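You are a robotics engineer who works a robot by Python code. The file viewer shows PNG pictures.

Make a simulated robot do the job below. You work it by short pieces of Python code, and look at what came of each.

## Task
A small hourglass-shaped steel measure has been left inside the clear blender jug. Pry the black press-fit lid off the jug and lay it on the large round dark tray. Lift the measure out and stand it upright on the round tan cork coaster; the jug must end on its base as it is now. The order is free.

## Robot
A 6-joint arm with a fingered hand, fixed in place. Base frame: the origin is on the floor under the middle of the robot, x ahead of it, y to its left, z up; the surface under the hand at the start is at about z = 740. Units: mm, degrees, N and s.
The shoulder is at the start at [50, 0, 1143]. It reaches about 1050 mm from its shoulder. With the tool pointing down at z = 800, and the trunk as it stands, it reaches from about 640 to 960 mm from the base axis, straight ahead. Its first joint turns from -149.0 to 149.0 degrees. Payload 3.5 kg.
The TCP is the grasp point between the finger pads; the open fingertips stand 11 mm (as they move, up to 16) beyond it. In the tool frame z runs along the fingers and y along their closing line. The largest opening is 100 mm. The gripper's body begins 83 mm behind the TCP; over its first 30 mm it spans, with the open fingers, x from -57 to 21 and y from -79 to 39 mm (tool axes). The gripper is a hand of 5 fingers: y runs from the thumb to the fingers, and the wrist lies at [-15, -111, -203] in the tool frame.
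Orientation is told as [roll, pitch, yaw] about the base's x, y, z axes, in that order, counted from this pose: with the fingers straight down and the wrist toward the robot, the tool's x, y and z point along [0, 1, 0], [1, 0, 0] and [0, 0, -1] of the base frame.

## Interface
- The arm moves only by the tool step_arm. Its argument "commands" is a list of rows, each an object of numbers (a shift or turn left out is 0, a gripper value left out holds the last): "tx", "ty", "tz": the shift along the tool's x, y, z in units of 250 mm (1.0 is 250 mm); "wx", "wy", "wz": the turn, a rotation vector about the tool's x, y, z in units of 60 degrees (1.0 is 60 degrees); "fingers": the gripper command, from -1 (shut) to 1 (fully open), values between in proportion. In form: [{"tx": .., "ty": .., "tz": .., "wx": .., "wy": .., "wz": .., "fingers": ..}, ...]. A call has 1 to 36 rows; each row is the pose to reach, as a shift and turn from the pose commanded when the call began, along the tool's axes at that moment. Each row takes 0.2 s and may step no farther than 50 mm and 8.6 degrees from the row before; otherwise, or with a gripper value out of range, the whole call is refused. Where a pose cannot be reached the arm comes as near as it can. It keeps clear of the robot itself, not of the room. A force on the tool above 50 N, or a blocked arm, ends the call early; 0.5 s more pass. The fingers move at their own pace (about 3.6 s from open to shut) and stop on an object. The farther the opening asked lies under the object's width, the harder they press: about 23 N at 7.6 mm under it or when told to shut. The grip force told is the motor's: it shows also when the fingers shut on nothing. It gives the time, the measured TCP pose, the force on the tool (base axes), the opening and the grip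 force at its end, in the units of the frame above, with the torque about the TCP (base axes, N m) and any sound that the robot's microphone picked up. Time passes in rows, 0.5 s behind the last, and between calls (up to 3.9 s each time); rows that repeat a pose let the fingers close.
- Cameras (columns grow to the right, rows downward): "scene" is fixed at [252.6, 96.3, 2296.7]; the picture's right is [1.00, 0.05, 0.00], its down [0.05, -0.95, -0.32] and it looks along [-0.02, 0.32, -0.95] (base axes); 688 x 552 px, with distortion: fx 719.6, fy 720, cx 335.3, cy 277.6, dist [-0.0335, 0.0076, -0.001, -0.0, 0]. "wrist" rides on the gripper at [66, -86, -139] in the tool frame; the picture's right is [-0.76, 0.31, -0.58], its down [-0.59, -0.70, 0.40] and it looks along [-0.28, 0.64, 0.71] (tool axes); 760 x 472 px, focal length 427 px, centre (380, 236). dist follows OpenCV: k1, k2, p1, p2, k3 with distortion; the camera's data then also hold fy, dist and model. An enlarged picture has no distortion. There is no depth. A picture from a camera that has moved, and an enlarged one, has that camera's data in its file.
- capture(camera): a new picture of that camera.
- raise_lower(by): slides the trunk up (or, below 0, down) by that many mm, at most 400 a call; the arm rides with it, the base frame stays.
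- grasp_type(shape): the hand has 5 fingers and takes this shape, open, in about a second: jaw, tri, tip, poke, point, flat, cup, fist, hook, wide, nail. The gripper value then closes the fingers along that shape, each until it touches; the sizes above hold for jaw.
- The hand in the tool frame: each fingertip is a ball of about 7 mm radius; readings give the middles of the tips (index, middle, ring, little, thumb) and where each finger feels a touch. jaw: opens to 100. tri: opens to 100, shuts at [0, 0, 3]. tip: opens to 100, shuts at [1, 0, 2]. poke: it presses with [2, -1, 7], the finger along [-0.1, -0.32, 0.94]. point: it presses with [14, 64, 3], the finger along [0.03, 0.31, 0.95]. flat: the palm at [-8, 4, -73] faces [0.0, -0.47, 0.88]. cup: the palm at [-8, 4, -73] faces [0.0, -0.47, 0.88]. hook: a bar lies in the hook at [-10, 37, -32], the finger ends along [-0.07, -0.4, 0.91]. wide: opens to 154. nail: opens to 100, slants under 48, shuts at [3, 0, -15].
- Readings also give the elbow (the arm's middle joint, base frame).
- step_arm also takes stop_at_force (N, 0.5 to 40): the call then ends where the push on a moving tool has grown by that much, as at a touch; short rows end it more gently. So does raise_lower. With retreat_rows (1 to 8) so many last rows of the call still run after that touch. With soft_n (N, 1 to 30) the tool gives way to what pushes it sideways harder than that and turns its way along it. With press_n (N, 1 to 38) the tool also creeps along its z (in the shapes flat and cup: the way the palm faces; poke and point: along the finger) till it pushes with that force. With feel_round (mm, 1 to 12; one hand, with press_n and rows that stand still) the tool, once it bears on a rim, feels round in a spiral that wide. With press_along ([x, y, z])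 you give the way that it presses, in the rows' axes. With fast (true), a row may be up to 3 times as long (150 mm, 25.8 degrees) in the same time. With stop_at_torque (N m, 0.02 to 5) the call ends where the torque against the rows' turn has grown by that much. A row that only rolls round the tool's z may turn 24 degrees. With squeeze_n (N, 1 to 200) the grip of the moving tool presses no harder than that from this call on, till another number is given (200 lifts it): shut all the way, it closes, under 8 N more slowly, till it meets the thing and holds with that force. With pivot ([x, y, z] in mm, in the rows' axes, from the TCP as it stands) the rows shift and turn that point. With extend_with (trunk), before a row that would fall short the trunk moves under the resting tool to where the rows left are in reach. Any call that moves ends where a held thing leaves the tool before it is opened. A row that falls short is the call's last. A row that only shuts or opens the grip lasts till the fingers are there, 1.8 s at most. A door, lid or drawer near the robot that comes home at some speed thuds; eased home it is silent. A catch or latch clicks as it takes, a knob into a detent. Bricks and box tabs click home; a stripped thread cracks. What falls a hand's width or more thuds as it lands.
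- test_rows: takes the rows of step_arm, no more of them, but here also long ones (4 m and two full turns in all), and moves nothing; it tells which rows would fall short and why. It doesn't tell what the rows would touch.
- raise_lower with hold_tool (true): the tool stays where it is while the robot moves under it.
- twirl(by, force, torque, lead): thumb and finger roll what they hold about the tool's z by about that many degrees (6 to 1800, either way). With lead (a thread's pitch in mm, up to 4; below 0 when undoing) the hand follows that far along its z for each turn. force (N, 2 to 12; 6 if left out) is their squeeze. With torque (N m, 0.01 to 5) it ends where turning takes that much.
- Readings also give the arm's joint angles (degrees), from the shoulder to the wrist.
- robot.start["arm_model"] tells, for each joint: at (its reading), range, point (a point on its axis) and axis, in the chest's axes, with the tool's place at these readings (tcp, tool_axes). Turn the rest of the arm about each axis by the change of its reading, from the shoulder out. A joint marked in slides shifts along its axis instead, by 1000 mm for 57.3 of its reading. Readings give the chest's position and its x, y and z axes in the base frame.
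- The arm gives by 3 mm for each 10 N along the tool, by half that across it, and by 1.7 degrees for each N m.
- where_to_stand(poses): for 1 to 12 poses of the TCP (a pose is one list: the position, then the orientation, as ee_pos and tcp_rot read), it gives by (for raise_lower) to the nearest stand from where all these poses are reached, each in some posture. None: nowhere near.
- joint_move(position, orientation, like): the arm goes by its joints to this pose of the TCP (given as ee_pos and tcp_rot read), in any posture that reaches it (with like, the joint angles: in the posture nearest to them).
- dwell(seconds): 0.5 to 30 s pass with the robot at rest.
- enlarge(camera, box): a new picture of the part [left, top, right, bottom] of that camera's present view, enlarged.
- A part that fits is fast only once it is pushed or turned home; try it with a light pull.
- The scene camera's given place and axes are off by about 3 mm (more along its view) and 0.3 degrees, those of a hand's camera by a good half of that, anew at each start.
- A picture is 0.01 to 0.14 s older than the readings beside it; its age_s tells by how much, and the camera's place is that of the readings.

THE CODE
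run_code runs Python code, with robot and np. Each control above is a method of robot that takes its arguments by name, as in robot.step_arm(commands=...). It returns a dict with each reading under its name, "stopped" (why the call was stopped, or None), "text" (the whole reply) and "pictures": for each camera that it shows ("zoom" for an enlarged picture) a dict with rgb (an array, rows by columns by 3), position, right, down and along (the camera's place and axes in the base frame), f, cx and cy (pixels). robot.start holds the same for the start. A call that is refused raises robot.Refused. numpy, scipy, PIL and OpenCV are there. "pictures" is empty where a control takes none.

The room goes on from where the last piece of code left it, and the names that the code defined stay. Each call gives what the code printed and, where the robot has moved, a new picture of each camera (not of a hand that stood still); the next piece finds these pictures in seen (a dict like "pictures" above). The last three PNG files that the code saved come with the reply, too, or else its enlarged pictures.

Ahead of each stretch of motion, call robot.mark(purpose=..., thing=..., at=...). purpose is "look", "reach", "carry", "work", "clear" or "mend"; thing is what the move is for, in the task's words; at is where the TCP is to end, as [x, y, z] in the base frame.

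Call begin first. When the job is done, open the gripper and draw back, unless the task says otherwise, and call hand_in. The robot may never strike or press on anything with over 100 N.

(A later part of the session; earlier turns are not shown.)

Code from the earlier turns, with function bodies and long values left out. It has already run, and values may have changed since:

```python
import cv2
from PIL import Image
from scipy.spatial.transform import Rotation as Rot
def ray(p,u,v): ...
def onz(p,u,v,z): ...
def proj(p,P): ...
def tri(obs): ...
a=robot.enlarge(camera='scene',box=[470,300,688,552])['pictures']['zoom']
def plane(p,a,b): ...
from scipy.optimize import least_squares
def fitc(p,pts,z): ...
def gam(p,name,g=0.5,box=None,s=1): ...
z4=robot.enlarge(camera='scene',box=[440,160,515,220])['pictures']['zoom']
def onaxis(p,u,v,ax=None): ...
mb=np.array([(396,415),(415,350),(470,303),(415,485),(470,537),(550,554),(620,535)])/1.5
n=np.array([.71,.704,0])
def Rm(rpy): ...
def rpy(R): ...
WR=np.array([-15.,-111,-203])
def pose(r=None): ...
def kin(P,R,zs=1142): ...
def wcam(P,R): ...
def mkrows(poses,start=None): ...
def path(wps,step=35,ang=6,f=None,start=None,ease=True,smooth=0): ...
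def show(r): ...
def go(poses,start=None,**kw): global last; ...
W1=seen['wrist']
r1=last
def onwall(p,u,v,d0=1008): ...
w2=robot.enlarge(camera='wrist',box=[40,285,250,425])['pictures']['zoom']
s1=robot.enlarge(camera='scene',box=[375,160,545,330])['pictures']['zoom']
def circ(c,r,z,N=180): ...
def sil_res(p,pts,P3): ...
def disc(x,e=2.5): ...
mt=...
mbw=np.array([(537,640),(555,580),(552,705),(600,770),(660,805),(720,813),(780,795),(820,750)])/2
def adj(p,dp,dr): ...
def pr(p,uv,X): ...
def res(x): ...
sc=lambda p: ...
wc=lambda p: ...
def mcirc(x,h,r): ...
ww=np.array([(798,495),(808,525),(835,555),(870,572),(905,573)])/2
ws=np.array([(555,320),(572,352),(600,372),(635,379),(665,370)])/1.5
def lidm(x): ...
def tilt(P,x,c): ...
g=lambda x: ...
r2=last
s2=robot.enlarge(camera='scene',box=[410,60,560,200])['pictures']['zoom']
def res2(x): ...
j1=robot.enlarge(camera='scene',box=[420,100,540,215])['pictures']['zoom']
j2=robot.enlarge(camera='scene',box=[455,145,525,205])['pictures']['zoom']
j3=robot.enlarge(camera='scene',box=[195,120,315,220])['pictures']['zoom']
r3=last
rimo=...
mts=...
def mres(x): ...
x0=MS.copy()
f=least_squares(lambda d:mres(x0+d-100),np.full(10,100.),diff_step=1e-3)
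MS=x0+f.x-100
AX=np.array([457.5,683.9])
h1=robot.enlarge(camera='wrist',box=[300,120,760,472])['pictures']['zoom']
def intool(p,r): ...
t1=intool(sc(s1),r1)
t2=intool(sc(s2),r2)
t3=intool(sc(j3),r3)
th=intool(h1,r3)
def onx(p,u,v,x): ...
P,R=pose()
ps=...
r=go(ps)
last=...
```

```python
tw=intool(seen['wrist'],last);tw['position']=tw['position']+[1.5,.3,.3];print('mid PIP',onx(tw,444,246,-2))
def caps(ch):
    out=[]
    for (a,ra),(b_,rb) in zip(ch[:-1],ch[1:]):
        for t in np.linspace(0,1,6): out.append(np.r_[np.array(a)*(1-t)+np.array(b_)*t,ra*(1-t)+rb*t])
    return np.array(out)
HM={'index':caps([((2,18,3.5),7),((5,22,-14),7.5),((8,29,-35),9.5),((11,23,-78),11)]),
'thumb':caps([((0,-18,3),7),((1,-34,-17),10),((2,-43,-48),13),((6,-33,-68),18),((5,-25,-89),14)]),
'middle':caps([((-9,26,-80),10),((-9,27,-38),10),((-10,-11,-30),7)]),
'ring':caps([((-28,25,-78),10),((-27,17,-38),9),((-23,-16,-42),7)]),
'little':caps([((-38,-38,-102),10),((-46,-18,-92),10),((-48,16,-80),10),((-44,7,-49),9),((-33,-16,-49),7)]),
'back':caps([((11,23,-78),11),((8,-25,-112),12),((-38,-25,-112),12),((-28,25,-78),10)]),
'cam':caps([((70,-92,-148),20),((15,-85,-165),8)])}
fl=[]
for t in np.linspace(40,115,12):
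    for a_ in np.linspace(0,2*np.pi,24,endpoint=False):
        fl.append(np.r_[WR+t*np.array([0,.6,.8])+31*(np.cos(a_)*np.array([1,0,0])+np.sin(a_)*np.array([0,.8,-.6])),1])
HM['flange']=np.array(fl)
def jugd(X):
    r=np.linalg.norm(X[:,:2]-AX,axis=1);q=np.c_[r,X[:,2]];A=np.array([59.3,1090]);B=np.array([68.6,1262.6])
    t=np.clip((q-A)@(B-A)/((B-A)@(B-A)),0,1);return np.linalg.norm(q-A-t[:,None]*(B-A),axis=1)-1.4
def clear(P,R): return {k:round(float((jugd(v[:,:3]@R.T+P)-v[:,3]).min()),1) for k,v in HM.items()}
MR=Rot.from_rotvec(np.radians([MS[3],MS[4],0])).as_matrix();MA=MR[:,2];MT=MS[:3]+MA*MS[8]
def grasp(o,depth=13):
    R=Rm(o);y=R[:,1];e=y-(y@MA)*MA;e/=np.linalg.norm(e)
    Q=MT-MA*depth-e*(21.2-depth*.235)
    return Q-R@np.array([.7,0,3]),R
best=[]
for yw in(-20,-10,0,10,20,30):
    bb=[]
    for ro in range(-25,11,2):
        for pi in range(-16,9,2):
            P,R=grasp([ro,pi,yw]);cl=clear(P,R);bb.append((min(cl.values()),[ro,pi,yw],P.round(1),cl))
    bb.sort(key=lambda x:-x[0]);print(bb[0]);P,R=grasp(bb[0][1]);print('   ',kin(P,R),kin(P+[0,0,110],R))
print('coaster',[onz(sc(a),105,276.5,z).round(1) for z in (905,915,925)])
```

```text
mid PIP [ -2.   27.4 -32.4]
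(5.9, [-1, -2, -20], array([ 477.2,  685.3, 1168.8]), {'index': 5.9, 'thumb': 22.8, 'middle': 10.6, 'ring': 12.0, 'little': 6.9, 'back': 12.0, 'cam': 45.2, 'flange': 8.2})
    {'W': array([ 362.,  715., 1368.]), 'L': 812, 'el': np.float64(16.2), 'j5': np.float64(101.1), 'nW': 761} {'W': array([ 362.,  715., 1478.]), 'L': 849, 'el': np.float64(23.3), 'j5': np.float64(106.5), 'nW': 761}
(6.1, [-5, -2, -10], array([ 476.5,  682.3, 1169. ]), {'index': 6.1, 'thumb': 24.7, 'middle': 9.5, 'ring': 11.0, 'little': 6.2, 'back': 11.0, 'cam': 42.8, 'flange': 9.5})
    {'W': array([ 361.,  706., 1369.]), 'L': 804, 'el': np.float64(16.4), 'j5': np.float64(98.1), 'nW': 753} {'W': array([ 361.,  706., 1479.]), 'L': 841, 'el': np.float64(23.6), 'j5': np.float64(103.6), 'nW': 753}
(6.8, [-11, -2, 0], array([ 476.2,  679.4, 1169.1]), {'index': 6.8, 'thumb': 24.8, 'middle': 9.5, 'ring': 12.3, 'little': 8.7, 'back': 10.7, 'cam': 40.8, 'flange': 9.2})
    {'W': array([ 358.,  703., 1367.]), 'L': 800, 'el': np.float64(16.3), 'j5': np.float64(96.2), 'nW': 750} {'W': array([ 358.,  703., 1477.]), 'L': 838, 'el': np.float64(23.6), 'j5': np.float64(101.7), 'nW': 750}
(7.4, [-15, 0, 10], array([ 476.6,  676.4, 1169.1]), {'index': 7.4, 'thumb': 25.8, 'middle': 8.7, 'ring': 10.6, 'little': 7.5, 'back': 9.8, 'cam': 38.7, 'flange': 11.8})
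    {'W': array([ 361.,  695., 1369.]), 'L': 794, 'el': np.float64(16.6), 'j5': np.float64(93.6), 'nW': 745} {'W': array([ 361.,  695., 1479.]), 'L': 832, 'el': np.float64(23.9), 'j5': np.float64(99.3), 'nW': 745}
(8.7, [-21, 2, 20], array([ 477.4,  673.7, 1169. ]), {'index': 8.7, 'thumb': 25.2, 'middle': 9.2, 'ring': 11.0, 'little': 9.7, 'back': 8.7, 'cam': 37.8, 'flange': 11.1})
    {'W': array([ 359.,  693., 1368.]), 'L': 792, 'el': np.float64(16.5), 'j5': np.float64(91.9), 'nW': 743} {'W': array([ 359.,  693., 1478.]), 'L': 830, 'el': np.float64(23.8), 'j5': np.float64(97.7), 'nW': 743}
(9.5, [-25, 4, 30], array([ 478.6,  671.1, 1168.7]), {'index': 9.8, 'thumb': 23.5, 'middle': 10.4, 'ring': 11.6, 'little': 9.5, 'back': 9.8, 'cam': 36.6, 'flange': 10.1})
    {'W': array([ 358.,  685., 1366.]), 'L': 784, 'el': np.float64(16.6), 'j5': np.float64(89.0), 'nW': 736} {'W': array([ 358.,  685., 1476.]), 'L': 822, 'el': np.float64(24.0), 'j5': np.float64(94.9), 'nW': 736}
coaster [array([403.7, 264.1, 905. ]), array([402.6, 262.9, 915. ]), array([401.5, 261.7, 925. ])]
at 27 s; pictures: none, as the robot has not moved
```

```python
og=np.array([-19,0,16.])
for o in ([-17,0,14],[-19,0,16],[-19,1,16],[-19,-1,16],[-21,0,20],[-21,1,20]):
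    P,R=grasp(o);print(o,P.round(1),clear(P,R),kin(P+[0,0,25],R)['L'])
Pg,Rg=grasp(og)
def shelfd(P,R):
    W=np.array(P)+R@WR;dn=748-W@n;dz=1580-W[2]
    return round(float(np.hypot(max(dn,0),max(dz,0))))
for pe,oe in [([470,676,1290],[-17,-12,20]),([474,676,1290],[-15,-10,20]),([474,678,1290],[-12,-8,22])]:
    print('entry',pe,oe)
    for t in np.linspace(0,1,6):
        P=np.array(pe)*(1-t)+(Pg+[0,0,26])*t;R=Rm(np.array(oe)*(1-t)+og*t);cl=clear(P,R);k=min(cl,key=cl.get)
        print('  ',P.round(),k,cl[k],kin(P,R)['L'],shelfd(P,R))
def upright(R,ax_tool,dyaw):
    a_=R@ax_tool;v=np.cross(a_,[0,0,1]);U=Rot.from_rotvec(v/np.linalg.norm(v)*np.arcsin(np.linalg.norm(v))).as_matrix()
    return Rot.from_euler('z',dyaw,degrees=True).as_matrix()@U@R
axt=Rg.T@MA;bt=Rg.T@(MS[:3]-Pg);CO=np.array([402.6,262.9,916])
for dy in (-70,-60,-50,-40,-30,-20,-10,70,80,90,100,110):
    R=upright(Rg,axt,dy);P=CO-R@bt
    print(dy,rpy(R).round(),P.round(),[(by,)+tuple(float(kin(P,R,1143+by)[k]) for k in('L','el','j5')) for by in (70,0,-250,-300,-350)])
```

```text
[-17, 0, 14] [ 476.8  675.3 1169.1] {'index': 8.4, 'thumb': 25.1, 'middle': 9.3, 'ring': 11.6, 'little': 8.7, 'back': 10.4, 'cam': 38.2, 'flange': 10.5} 798
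[-19, 0, 16] [ 477.   674.8 1169. ] {'index': 8.8, 'thumb': 24.5, 'middle': 9.8, 'ring': 12.5, 'little': 10.3, 'back': 10.1, 'cam': 38.5, 'flange': 8.9} 798
[-19, 1, 16] [ 477.   674.8 1169. ] {'index': 8.2, 'thumb': 25.4, 'middle': 9.1, 'ring': 11.2, 'little': 9.4, 'back': 9.0, 'cam': 38.2, 'flange': 11.0} 801
[-19, -1, 16] [ 476.9  674.7 1169. ] {'index': 9.4, 'thumb': 23.6, 'middle': 10.5, 'ring': 13.2, 'little': 10.9, 'back': 11.3, 'cam': 38.8, 'flange': 6.8} 796
[-21, 0, 20] [ 477.3  673.6 1169. ] {'index': 10.0, 'thumb': 23.5, 'middle': 10.6, 'ring': 12.9, 'little': 10.8, 'back': 10.9, 'cam': 38.3, 'flange': 7.0} 794
[-21, 1, 20] [ 477.4  673.7 1169. ] {'index': 9.4, 'thumb': 24.3, 'middle': 9.9, 'ring': 12.3, 'little': 10.2, 'back': 9.8, 'cam': 38.1, 'flange': 9.0} 797
entry [470, 676, 1290] [-17, -12, 20]
   [ 470.  676. 1290.] index 39.3 785 131
   [ 471.  676. 1271.] index 29.9 787 140
   [ 473.  676. 1252.] index 26.8 790 150
   [ 474.  675. 1233.] index 17.9 792 162
   [ 476.  675. 1214.] index 14.0 795 174
   [ 477.  675. 1195.] index 10.2 799 188
entry [474, 676, 1290] [-15, -10, 20]
   [ 474.  676. 1290.] index 35.7 788 123
   [ 475.  676. 1271.] index 26.8 790 134
   [ 475.  676. 1252.] index 24.2 791 146
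   [ 476.  675. 1233.] index 16.1 794 159
   [ 476.  675. 1214.] index 13.1 796 173
   [ 477.  675. 1195.] index 10.2 799 188
entry [474, 678, 1290] [-12, -8, 22]
   [ 474.  678. 1290.] index 35.6 785 117
   [ 475.  677. 1271.] index 27.0 787 129
   [ 475.  677. 1252.] index 23.6 790 142
   [ 476.  676. 1233.] index 15.6 792 156
   [ 476.  675. 1214.] index 12.9 795 172
   [ 477.  675. 1195.] index 10.2 799 188
-70 [-21.  -9. -54.] [392. 278. 993.] [(70, 528.0, -5.1, 116.1), (0, 527.0, 2.5, 121.7), (-250, 593.0, 27.5, 137.4), (-300, 618.0, 31.6, 139.3), (-350, 645.0, 35.4, 140.8)]
-60 [-21.  -9. -44.] [389. 276. 993.] [(70, 504.0, -5.3, 110.4), (0, 502.0, 2.7, 116.1), (-250, 571.0, 28.6, 131.7), (-300, 597.0, 32.8, 133.6), (-350, 625.0, 36.7, 135.2)]
-50 [-21.  -9. -34.] [387. 274. 993.] [(70, 477.0, -5.6, 104.2), (0, 475.0, 2.8, 109.9), (-250, 548.0, 29.9, 125.9), (-300, 575.0, 34.3, 128.0), (-350, 604.0, 38.2, 129.6)]
-40 [-21.  -9. -24.] [386. 271. 993.] [(70, 449.0, -6.0, 97.5), (0, 447.0, 3.0, 103.3), (-250, 524.0, 31.5, 120.1), (-300, 551.0, 35.9, 122.3), (-350, 582.0, 39.9, 124.1)]
-30 [-21.  -9. -14.] [385. 268. 993.] [(70, 420.0, -6.4, 90.1), (0, 418.0, 3.2, 96.2), (-250, 499.0, 33.2, 114.2), (-300, 528.0, 37.8, 116.6), (-350, 560.0, 41.8, 118.7)]
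-20 [-21.  -9.  -4.] [384. 265. 993.] [(70, 390.0, -6.9, 82.1), (0, 388.0, 3.5, 88.6), (-250, 474.0, 35.2, 108.5), (-300, 505.0, 39.9, 111.1), (-350, 538.0, 44.0, 113.4)]
-10 [-21.  -9.   6.] [384. 261. 993.] [(70, 361.0, -7.4, 73.3), (0, 359.0, 3.7, 80.5), (-250, 451.0, 37.4, 102.9), (-300, 483.0, 42.1, 105.9), (-350, 517.0, 46.2, 108.5)]
70 [-21.  -9.  86.] [401. 244. 993.] [(70, 305.0, -8.8, 49.3), (0, 303.0, 4.4, 59.3), (-250, 407.0, 42.2, 90.7), (-300, 442.0, 47.0, 94.8), (-350, 480.0, 51.1, 98.2)]
80 [-21.  -9.  96.] [404. 244. 993.] [(70, 328.0, -8.2, 59.3), (0, 326.0, 4.1, 67.9), (-250, 425.0, 40.1, 94.9), (-300, 459.0, 44.9, 98.6), (-350, 495.0, 49.0, 101.7)]
90 [-21.  -9. 106.] [407. 245. 993.] [(70, 355.0, -7.5, 68.9), (0, 353.0, 3.8, 76.4), (-250, 446.0, 37.8, 99.9), (-300, 478.0, 42.6, 103.1), (-350, 513.0, 46.7, 105.9)]
100 [-21.  -9. 116.] [410. 246. 993.] [(70, 384.0, -7.0, 77.8), (0, 382.0, 3.5, 84.5), (-250, 469.0, 35.7, 105.2), (-300, 500.0, 40.3, 108.1), (-350, 533.0, 44.4, 110.5)]
110 [-21.  -9. 126.] [413. 248. 993.] [(70, 413.0, -6.5, 86.0), (0, 411.0, 3.3, 92.2), (-250, 493.0, 33.7, 110.8), (-300, 523.0, 38.2, 113.4), (-350, 555.0, 42.3, 115.5)]
at 27 s; pictures: none, as the robot has not moved
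```

```python
robot.mark(purpose='reach',thing='hourglass-shaped steel measure',at=[477,675,1169])
pe=np.array([474,678,1290.]);oe=np.array([-12,-8,22.])
ps=path([([160,735,1230],Rm([-3,-3,68])),([330,700,1315],Rm([-8,-6,44])),([455,680,1312],Rm([-11,-9,25])),(pe,Rm(oe))],step=38,ang=7,f=-0.6,smooth=1.5)
t=robot.test_rows(commands=mkrows(ps))['text'];print(len(ps),t,min(min(clear(p[0],p[1]).values()) for p in ps),min(shelfd(p[0],p[1]) for p in ps))
if t.startswith('every row'): r=go(ps)
```

```text
17 every row is in reach
fingertips at the last pose, as now bent (base frame): [[525.0, 697.0, 1298.0], [462.0, 667.0, 1319.0], [460.0, 654.0, 1332.0], [461.0, 646.0, 1342.0], [422.0, 654.0, 1279.0]] 35.6 114
{'stopped': None, 'clock': 30.8, 'ee_pos': [474.1, 674.8, 1291.9], 'tcp_rot': [-12.0, -8.2, 22.2], 'ft_force': [-0.2, -0.2, 0.1], 'wrist_torque': [-0.01, -0.02, 0.01], 'gripper_width': 24.8, 'grip_force': 0.1, 'shape': 'tip', 'fingertips': [[1.0, 16.1, 3.3], [-9.2, -12.0, -31.9], [-22.6, -16.2, -42.1], [-32.7, -15.5, -49.2], [0.0, -17.1, 2.7]], 'joint angles': [-66.1, 115.3, 0.0, 17.3, -37.6, -86.4, 33.2], "joints allow a turn about the tool's z of": [20.0, -80.0], 'trunk travel left (down, up)': [-638.0, 72.0], 'chest position': [-2.3, 2.0, 1142.9]}
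at 31 s; pictures: scene, wrist
```

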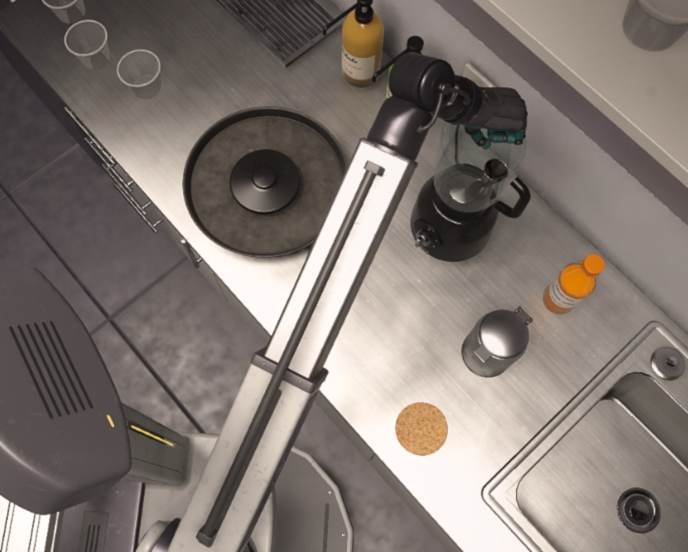

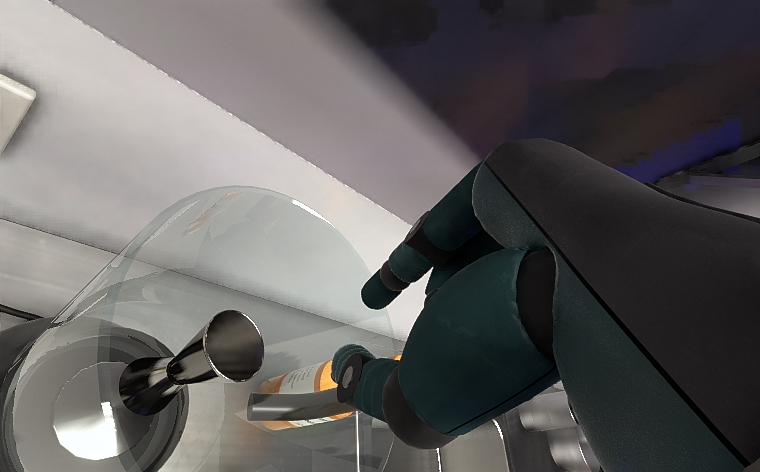

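```python
r4=last;W4=seen['wrist']
w7=robot.enlarge(camera='wrist',box=[40,170,440,472])['pictures']['zoom']
w8=robot.enlarge(camera='wrist',box=[100,295,290,425])['pictures']['zoom']
s5=robot.enlarge(camera='scene',box=[415,55,545,195])['pictures']['zoom']
def over(p,name,pts=(),balls=None,g=.6,s=2):
    im=cv2.resize((255*(p['rgb']/255.)**g).astype(np.uint8),None,fx=s,fy=s,interpolation=cv2.INTER_CUBIC)
    for X in pts:
        for u,v in proj(p,X)*s: cv2.circle(im,(int(u),int(v)),1,(255,0,0),-1)
    if balls is not None:
        for X in balls:
            u,v=proj(p,X[:3])[0]*s;cv2.circle(im,(int(u),int(v)),int(s*X[3]*p['f']/((X[:3]-p['position'])@p['along'])),(255,255,0),1)
    Image.fromarray(im).save(name)
P,R=pose();B=np.vstack(list(HM.values()));B=np.c_[B[:,:3]@R.T+P,B[:,3]]
mods=[circ(AX,70,1264),mcirc(MS,0,MS[5])[::3],mcirc(MS,MS[8],MS[9])[::3],mcirc(MS,MS[6],MS[7])[::6]]
over(w7,'a.png',mods);over(w8,'b.png',mods);over(sc(s5),'c.png',mods,B)
```

```text
at 31 s; pictures: a.png, b.png, c.png
```

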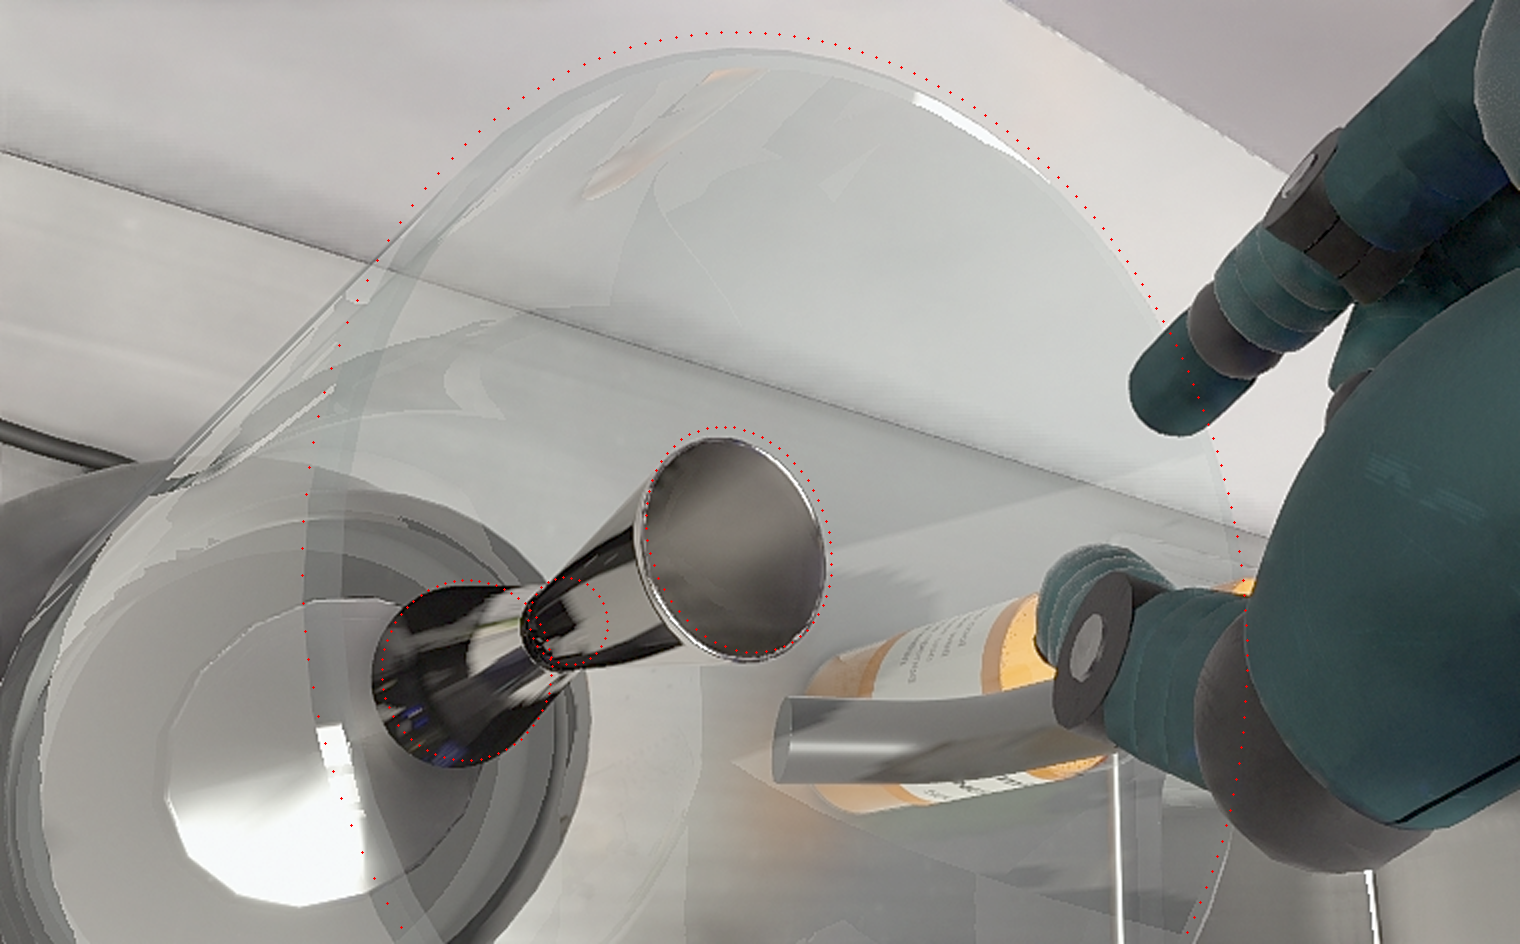

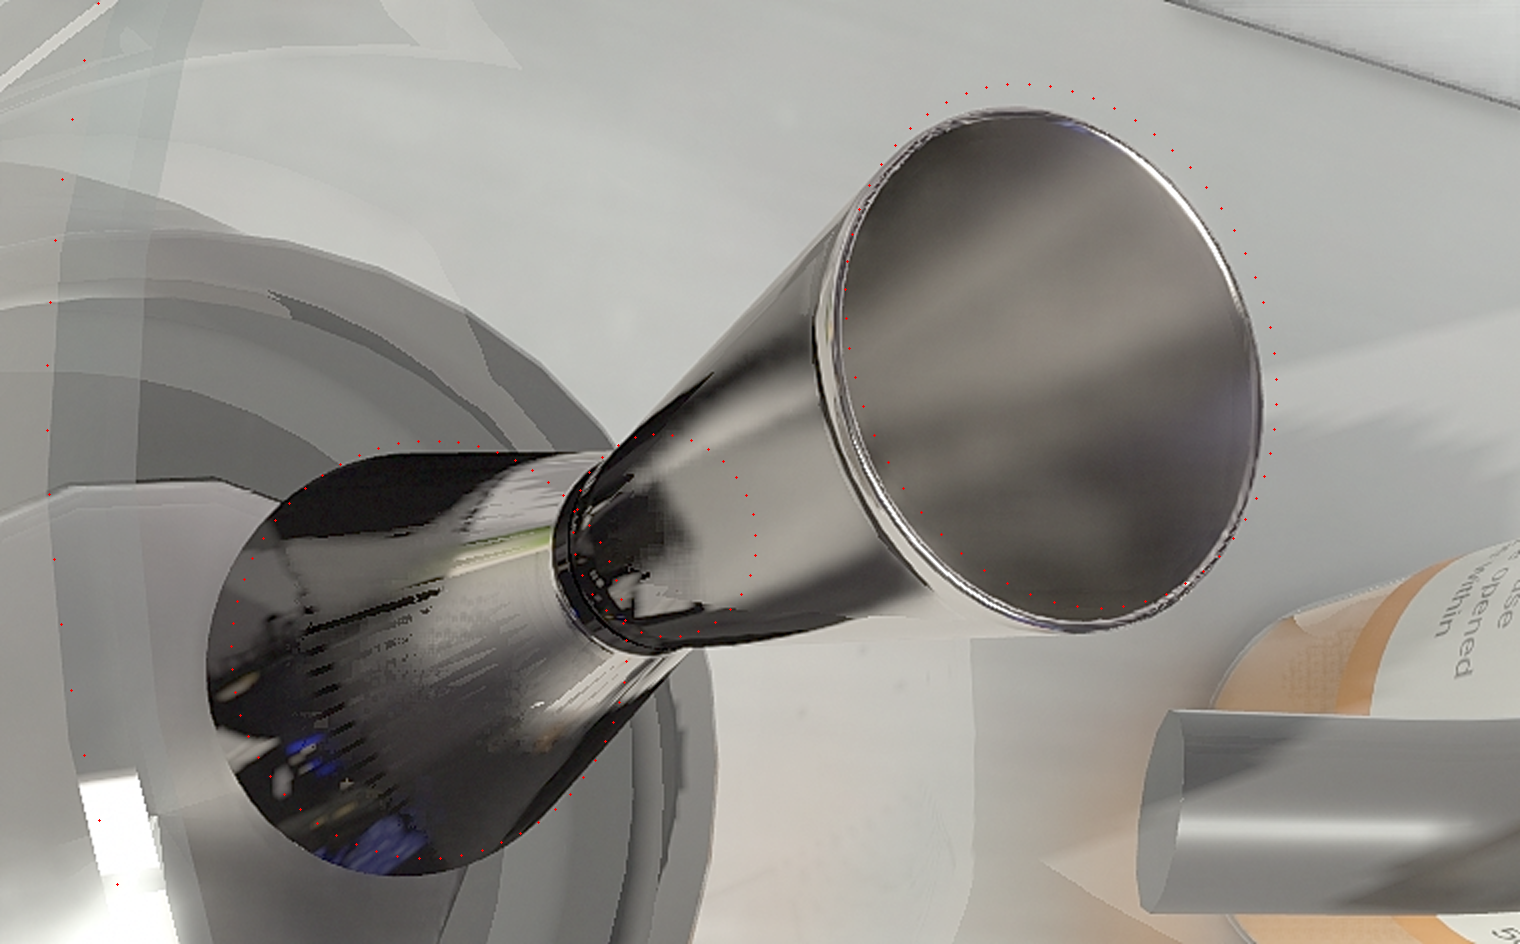

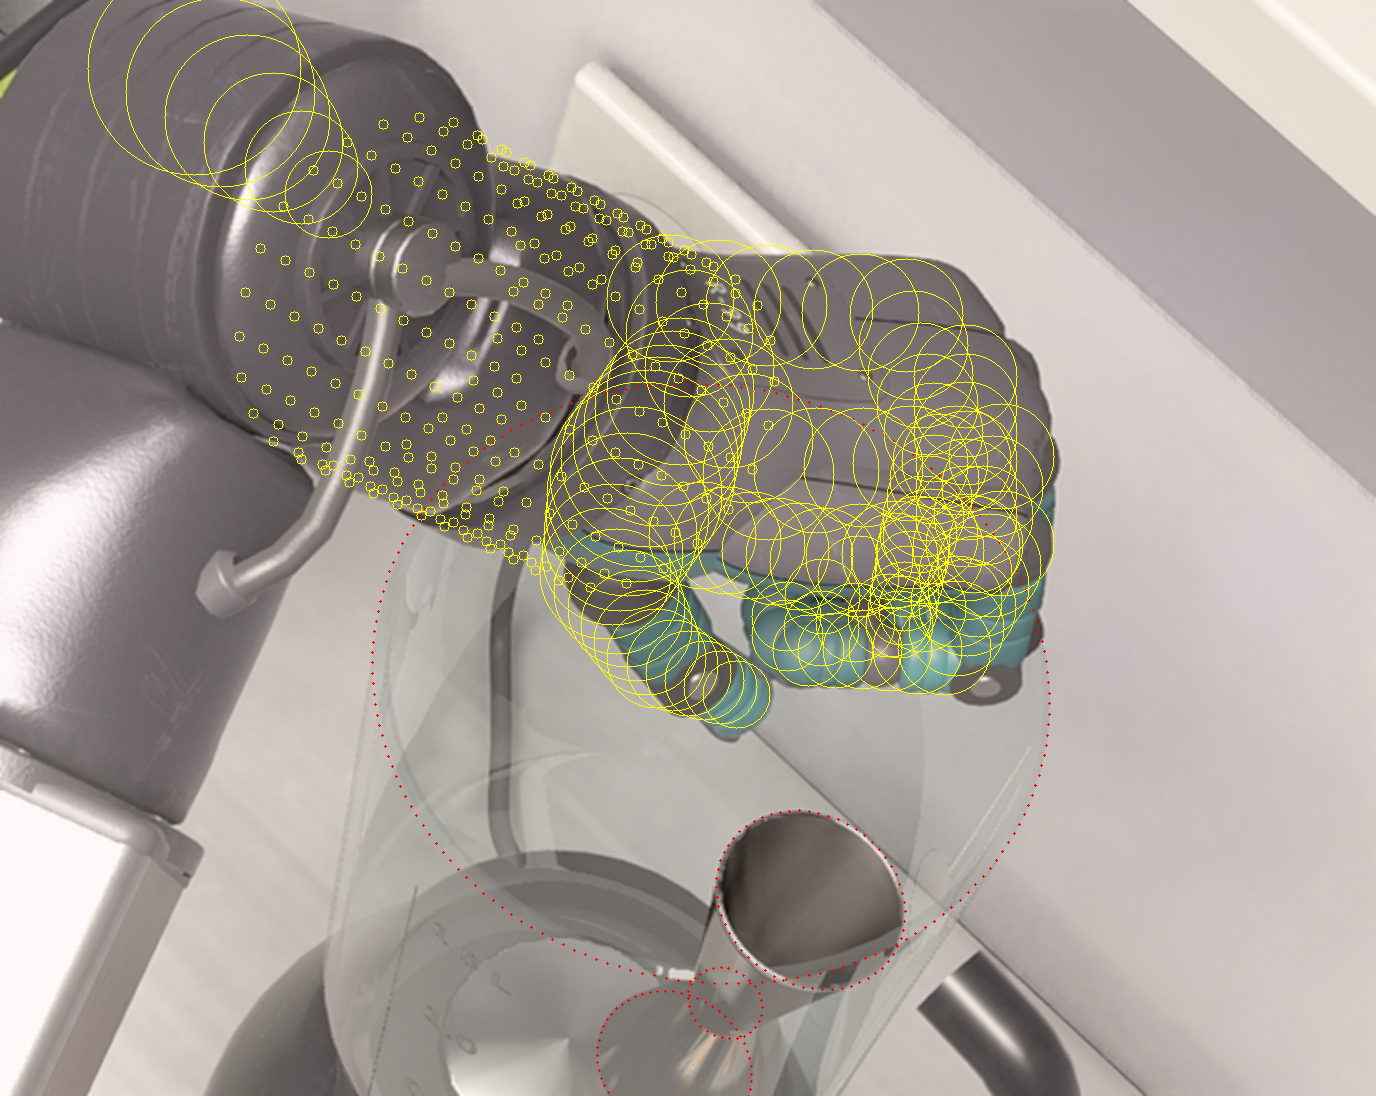

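```python
def wfix(p,r):
    q=dict(p);q['position']=p['position']+pose(r)[1]@np.array([1.5,.3,.3]);return q
mt8=np.array([(822,335),(845,215),(920,135),(1015,106),(1110,135),(1200,215),(1250,315),(1263,410),(1235,540),(1165,612),(1080,633),(980,602),(890,520),(840,425)])/2
mb8=np.array([(207,670),(228,570),(290,490),(380,455),(228,765),(300,845),(400,876),(490,850)])/2
rim7=np.array([(305,620),(330,400),(520,115),(620,65),(735,47),(880,72),(1020,160),(1130,280),(1225,490),(1225,870),(355,830)])/2
def f1(d):
    x=MS.copy();x[:3]+=d-100
    return np.r_[sil_res(wfix(w8,r4),mt8,mcirc(x,x[8],x[9])),sil_res(wfix(w8,r4),mb8,mcirc(x,0,x[5])),(d-100)*.15]
f=least_squares(f1,np.full(3,100.),diff_step=1e-3);dM=f.x-100;print('measure shift',dM.round(1),f.fun.round(1))
f=least_squares(lambda d:np.r_[sil_res(wfix(w7,r4),rim7,circ(AX,70,1264)+d-100),(d-100)*.15],np.full(3,100.),diff_step=1e-3);dJ=f.x-100;print('jug shift',dJ.round(1),f.fun.round(1))
t5=intool(sc(s5),r4);t7=intool(wfix(w7,r4),r4)
print('mid PIP',onx(t5,987/2,687/2,-16),'idx PIP',onx(t7,1300/2,175/2,13),'thumb IP',onx(t7,1087/2,648/2,7))
gam(s5,'a.png',.5,s=2)
```

```text
measure shift [-2.7  1.3 -0.3] [-0.2  0.2  1.   0.6  0.4 -0.  -0.2 -0.2 -0.5 -0.5 -0.4 -0.1 -0.  -0.1
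 -0.1 -0.4 -0.8 -0.5 -0.   0.3  0.3  0.8 -0.4  0.2 -0. ]
jug shift [-0.6 -0.3 -1.2] [-0.3 -0.2 -0.4 -0.3  0.1  0.1  0.8  0.4  0.1 -0.9  0.7 -0.1 -0.  -0.2]
mid PIP [-16.   28.9   9.3] idx PIP [ 13.   24.7 -31.4] thumb IP [  7.  -31.6 -10.8]
at 31 s; pictures: a.png
```

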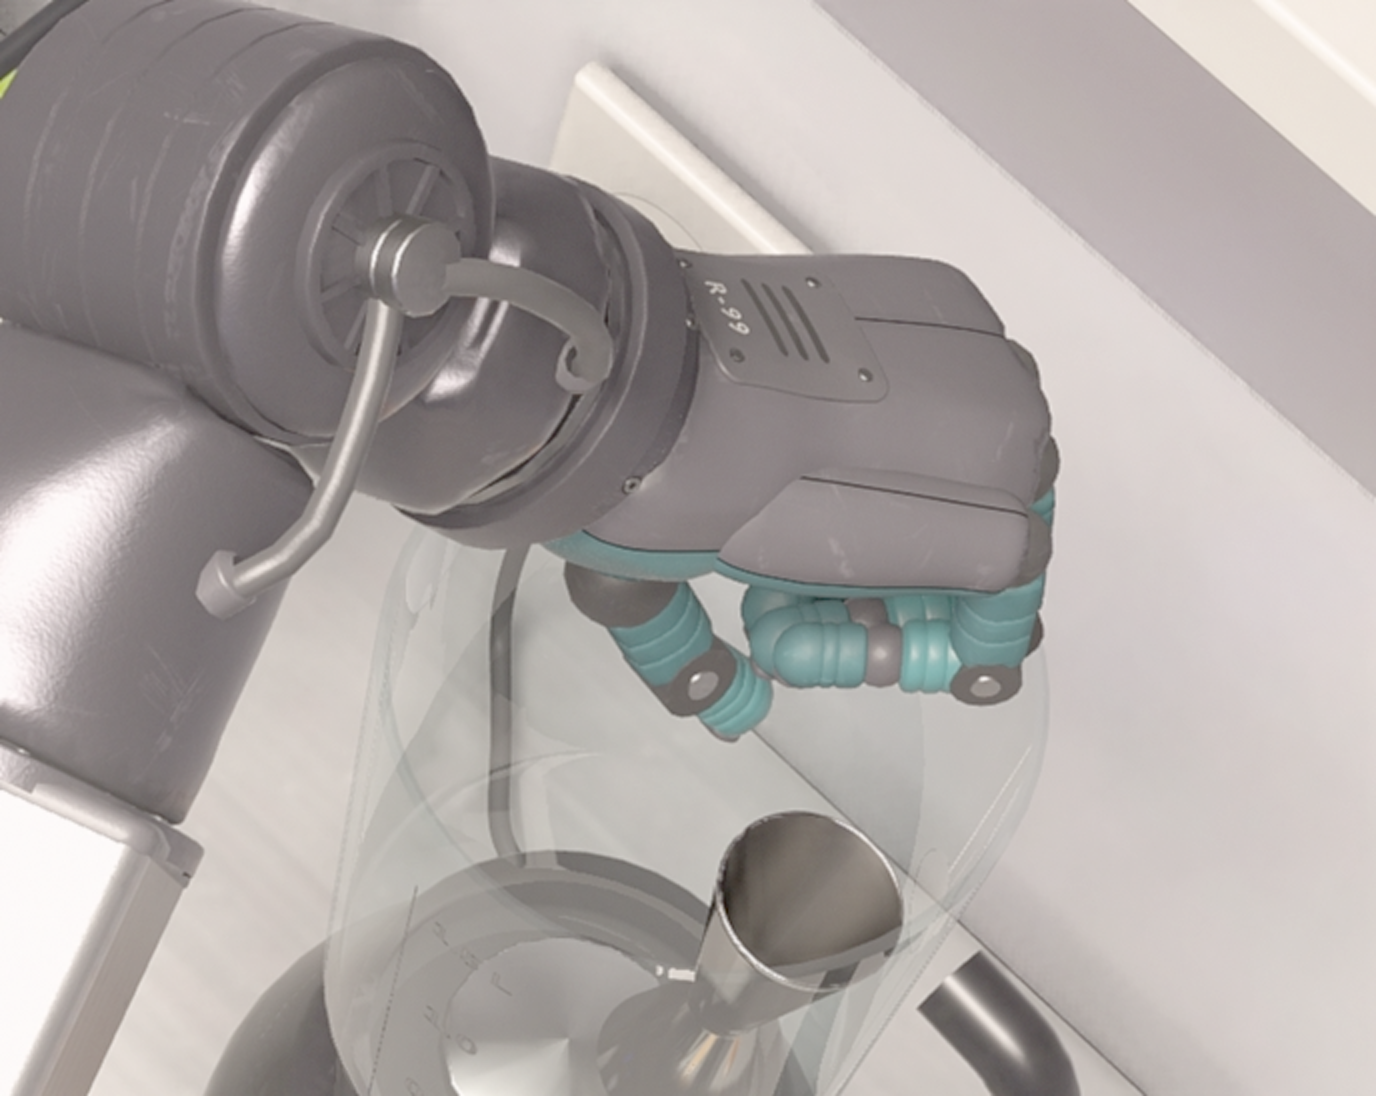

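```python
print(tri([(t5,987/2,687/2),(t2,1035/2,482/2)]),[onx(t5,987/2,687/2,x) for x in(-46,-50,-54)],onx(t5,1043/2,632/2,-29),onx(t5,1059/2,460/2,-31))
HM['little']=caps([((-38,-38,-102),10),((-46,-18,-92),10),((-48,16,-80),10),((-45,16,-48),9),((-33,-16,-49),7)])
HM['ring']=caps([((-29,25,-78),10),((-28,25,-42),9),((-23,-16,-42),7)])
HM['middle']=caps([((-9,26,-80),10),((-9,28,-34),10),((-10,-11,-30),7)])
HM['index']=caps([((1,17,3.5),7),((3,20,-11),7.5),((6,25,-31),9.5),((11,23,-78),11)])
fl=[]
for t in np.linspace(40,108,12):
    for a_ in np.linspace(0,2*np.pi,24,endpoint=False):
        fl.append(np.r_[WR+t*np.array([0,.6,.8])+33*(np.cos(a_)*np.array([1,0,0])+np.sin(a_)*np.array([0,.8,-.6])),1])
HM['flange']=np.array(fl)
MS[:3]+=dM*.75;MT=MS[:3]+MA*MS[8];AX=AX+[-1,0.2]
for o in ([-17,0,14],[-19,0,16],[-19,0,14],[-19,1,14],[-19,-1,16],[-21,0,18],[-21,1,18]):
    P,R=grasp(o);print(o,P.round(1),clear(P,R),kin(P+[0,0,25],R)['L'])
```

```text
(array([-53.27858402,  11.55078179, -45.66000925]), [0.1982778435285995, 0.19827784352849187]) [array([-46. ,  14.9, -34.7]), array([-50. ,  13. , -40.6]), array([-54. ,  11.1, -46.5])] [-29.   34.3 -20.7] [-31.   35.1 -74.6]
[-17, 0, 14] [ 474.9  676.3 1168.9] {'index': 10.6, 'thumb': 24.2, 'middle': 8.8, 'ring': 7.0, 'little': 4.3, 'back': 10.6, 'cam': 39.2, 'flange': 7.6} 798
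[-19, 0, 16] [ 475.   675.8 1168.8] {'index': 10.2, 'thumb': 23.6, 'middle': 9.3, 'ring': 7.7, 'little': 5.4, 'back': 10.2, 'cam': 39.5, 'flange': 6.0} 798
[-19, 0, 14] [ 474.8  676.4 1168.9] {'index': 9.2, 'thumb': 23.8, 'middle': 9.1, 'ring': 8.0, 'little': 6.1, 'back': 9.2, 'cam': 40.0, 'flange': 6.0} 803
[-19, 1, 14] [ 474.9  676.4 1168.9] {'index': 8.1, 'thumb': 24.7, 'middle': 8.4, 'ring': 7.2, 'little': 5.4, 'back': 8.1, 'cam': 39.8, 'flange': 8.0} 805
[-19, -1, 16] [ 474.9  675.7 1168.8] {'index': 11.4, 'thumb': 22.8, 'middle': 10.0, 'ring': 8.5, 'little': 6.1, 'back': 11.4, 'cam': 39.7, 'flange': 3.9} 796
[-21, 0, 18] [ 475.1  675.3 1168.8] {'index': 9.9, 'thumb': 23.0, 'middle': 9.8, 'ring': 8.5, 'little': 6.6, 'back': 9.9, 'cam': 39.6, 'flange': 4.2} 798
[-21, 1, 18] [ 475.2  675.3 1168.8] {'index': 8.8, 'thumb': 23.9, 'middle': 9.1, 'ring': 7.7, 'little': 5.9, 'back': 8.8, 'cam': 39.4, 'flange': 6.2} 801
at 31 s; pictures: none, as the robot has not moved
```

```python
og=np.array([-19,0,16.]);Pg,Rg=grasp(og,12.5)
cmd=(np.array([473.6,676.8,1291.6]),Rm([-12,-8.1,22.1]))
ps=path([(Pg+[0,0,27],Rg)],step=10,ang=3,f=-0.62,start=cmd,ease=False)
r=go(ps,start=cmd,stop_at_force=4);cmd=ps[-1][:2];print(cmd[0],clear(*pose()))
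```

```text
{'stopped': None, 'clock': 35.3, 'ee_pos': [476.2, 676.0, 1195.1], 'tcp_rot': [-18.9, -0.1, 15.6], 'ft_force': [-0.3, 0.8, 0.2], 'wrist_torque': [-0.02, 0.04, 0.0], 'gripper_width': 22.0, 'grip_force': 0.1, 'shape': 'tip', 'fingertips': [[1.0, 16.1, 3.3], [-9.2, -12.0, -31.9], [-22.6, -16.7, -41.4], [-32.7, -15.5, -49.2], [0.0, -17.1, 2.7]], 'joint angles': [-66.1, 108.4, 0.0, 18.2, -39.0, -93.6, 36.4], "joints allow a turn about the tool's z of": [10.0, -80.0], 'trunk travel left (down, up)': [-638.0, 72.0], 'chest position': [-2.3, 2.1, 1142.9]}
[ 474.95388684  675.74241496 1196.3468993 ] {'index': 10.7, 'thumb': 26.3, 'middle': 9.5, 'ring': 8.0, 'little': 6.0, 'back': 10.7, 'cam': 54.6, 'flange': 26.3}
at 35 s; pictures: scene, wrist
```

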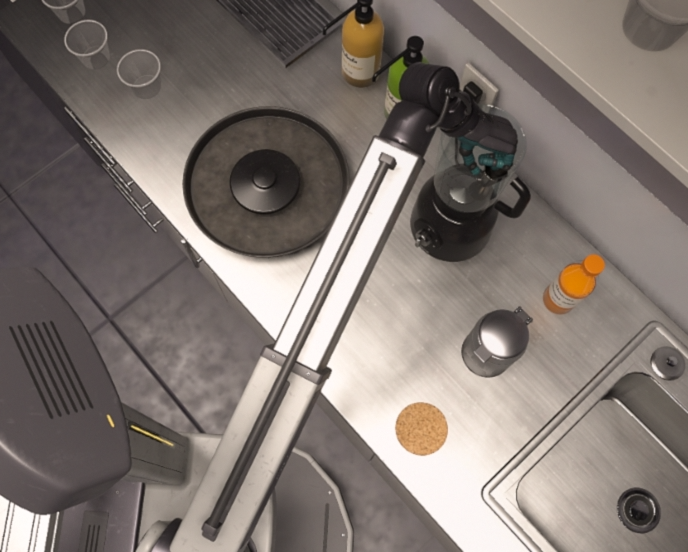

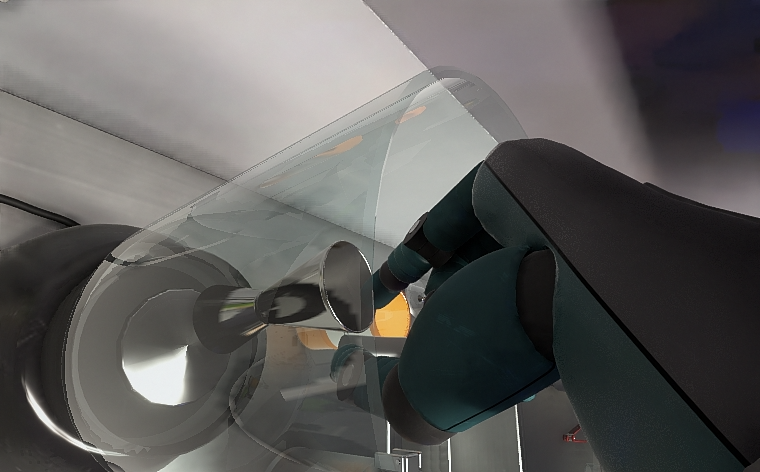

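```python
r5=last
w9=robot.enlarge(camera='wrist',box=[180,220,440,410])['pictures']['zoom']
s6=robot.enlarge(camera='scene',box=[425,85,540,200])['pictures']['zoom']
P,R=pose()
mods=[circ(AX,70,1264),mcirc(MS,0,MS[5])[::3],mcirc(MS,MS[8],MS[9])[::3],mcirc(MS,MS[6],MS[7])[::6]]
tips=np.array([np.r_[P+R@np.array(last['fingertips'][i]),7] for i in(0,4)]+[np.r_[Pg+Rg@np.array(last['fingertips'][i]),7] for i in(0,4)])
over(wfix(w9,r5),'a.png',mods,tips);over(sc(s6),'b.png',mods,g=.5)
```

```text
at 35 s; pictures: a.png, b.png
```

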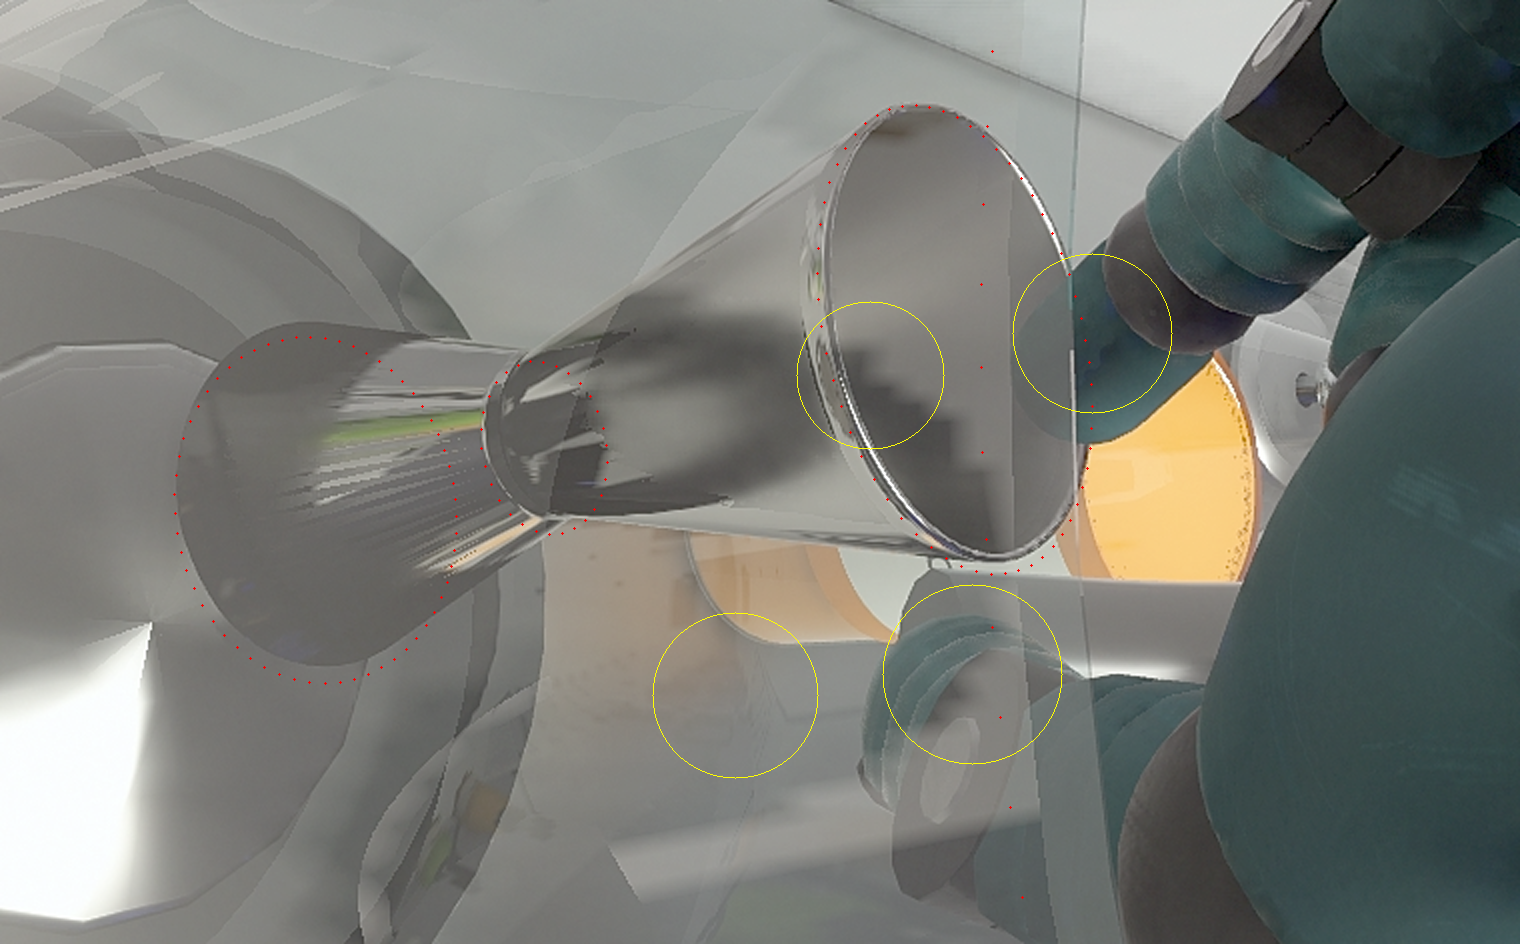

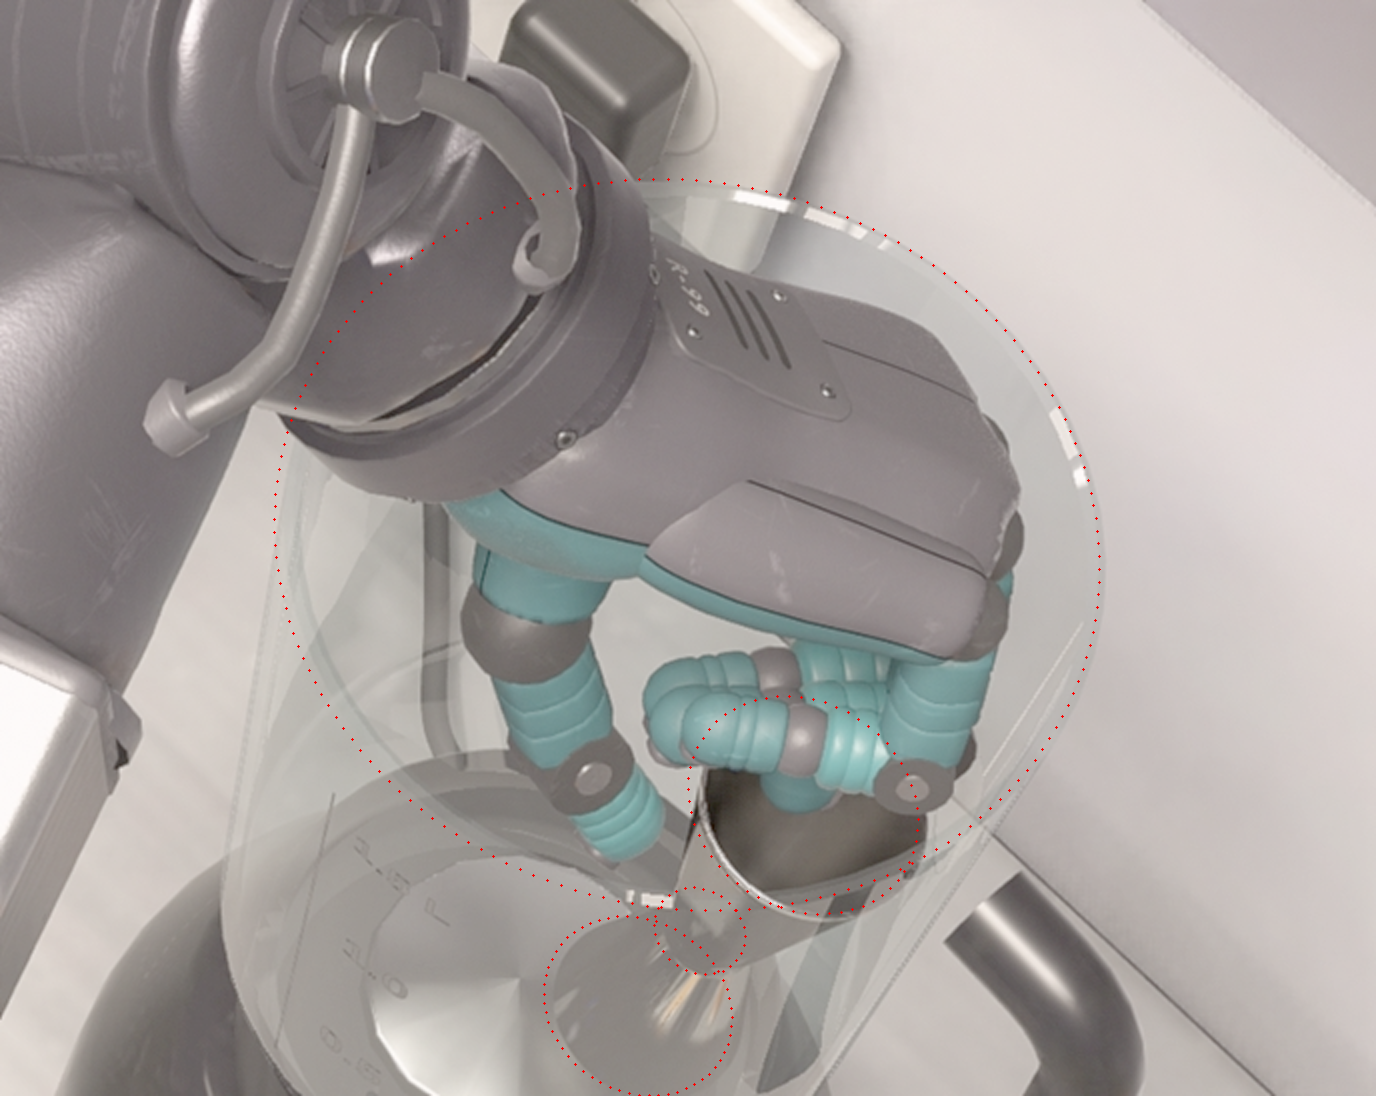

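```python
ps=path([(np.array([475.4,675.3,1169.8]),Rg)],step=4.5,ang=3,start=cmd,ease=False)
r=go(ps,start=cmd,stop_at_force=2.5);cmd=ps[-1][:2];print(cmd[0],clear(*pose()))
r6=last
w10=robot.enlarge(camera='wrist',box=[190,220,450,410])['pictures']['zoom']
s7=robot.enlarge(camera='scene',box=[425,100,540,215])['pictures']['zoom']
gam(w10,'a.png',.6,s=2);gam(s7,'b.png',.5,s=2)
```

```text
{'stopped': None, 'clock': 36.8, 'ee_pos': [476.0, 673.7, 1168.9], 'tcp_rot': [-19.0, 0.0, 15.5], 'ft_force': [0.5, -0.4, 0.2], 'wrist_torque': [0.01, -0.01, 0.01], 'gripper_width': 22.0, 'grip_force': 0.1, 'shape': 'tip', 'fingertips': [[1.0, 16.1, 3.3], [-9.2, -12.0, -31.9], [-22.6, -16.7, -41.4], [-32.7, -15.5, -49.2], [0.0, -17.1, 2.7]], 'joint angles': [-66.1, 106.5, 0.0, 17.6, -39.0, -92.2, 37.5], "joints allow a turn about the tool's z of": [20.0, -80.0], 'trunk travel left (down, up)': [-638.0, 72.0], 'chest position': [-2.3, 2.1, 1142.9]}
[ 475.4  675.3 1169.8] {'index': 10.8, 'thumb': 24.4, 'middle': 8.2, 'ring': 6.1, 'little': 3.4, 'back': 10.8, 'cam': 37.9, 'flange': 7.1}
at 37 s; pictures: scene, wrist, a.png, b.png
```

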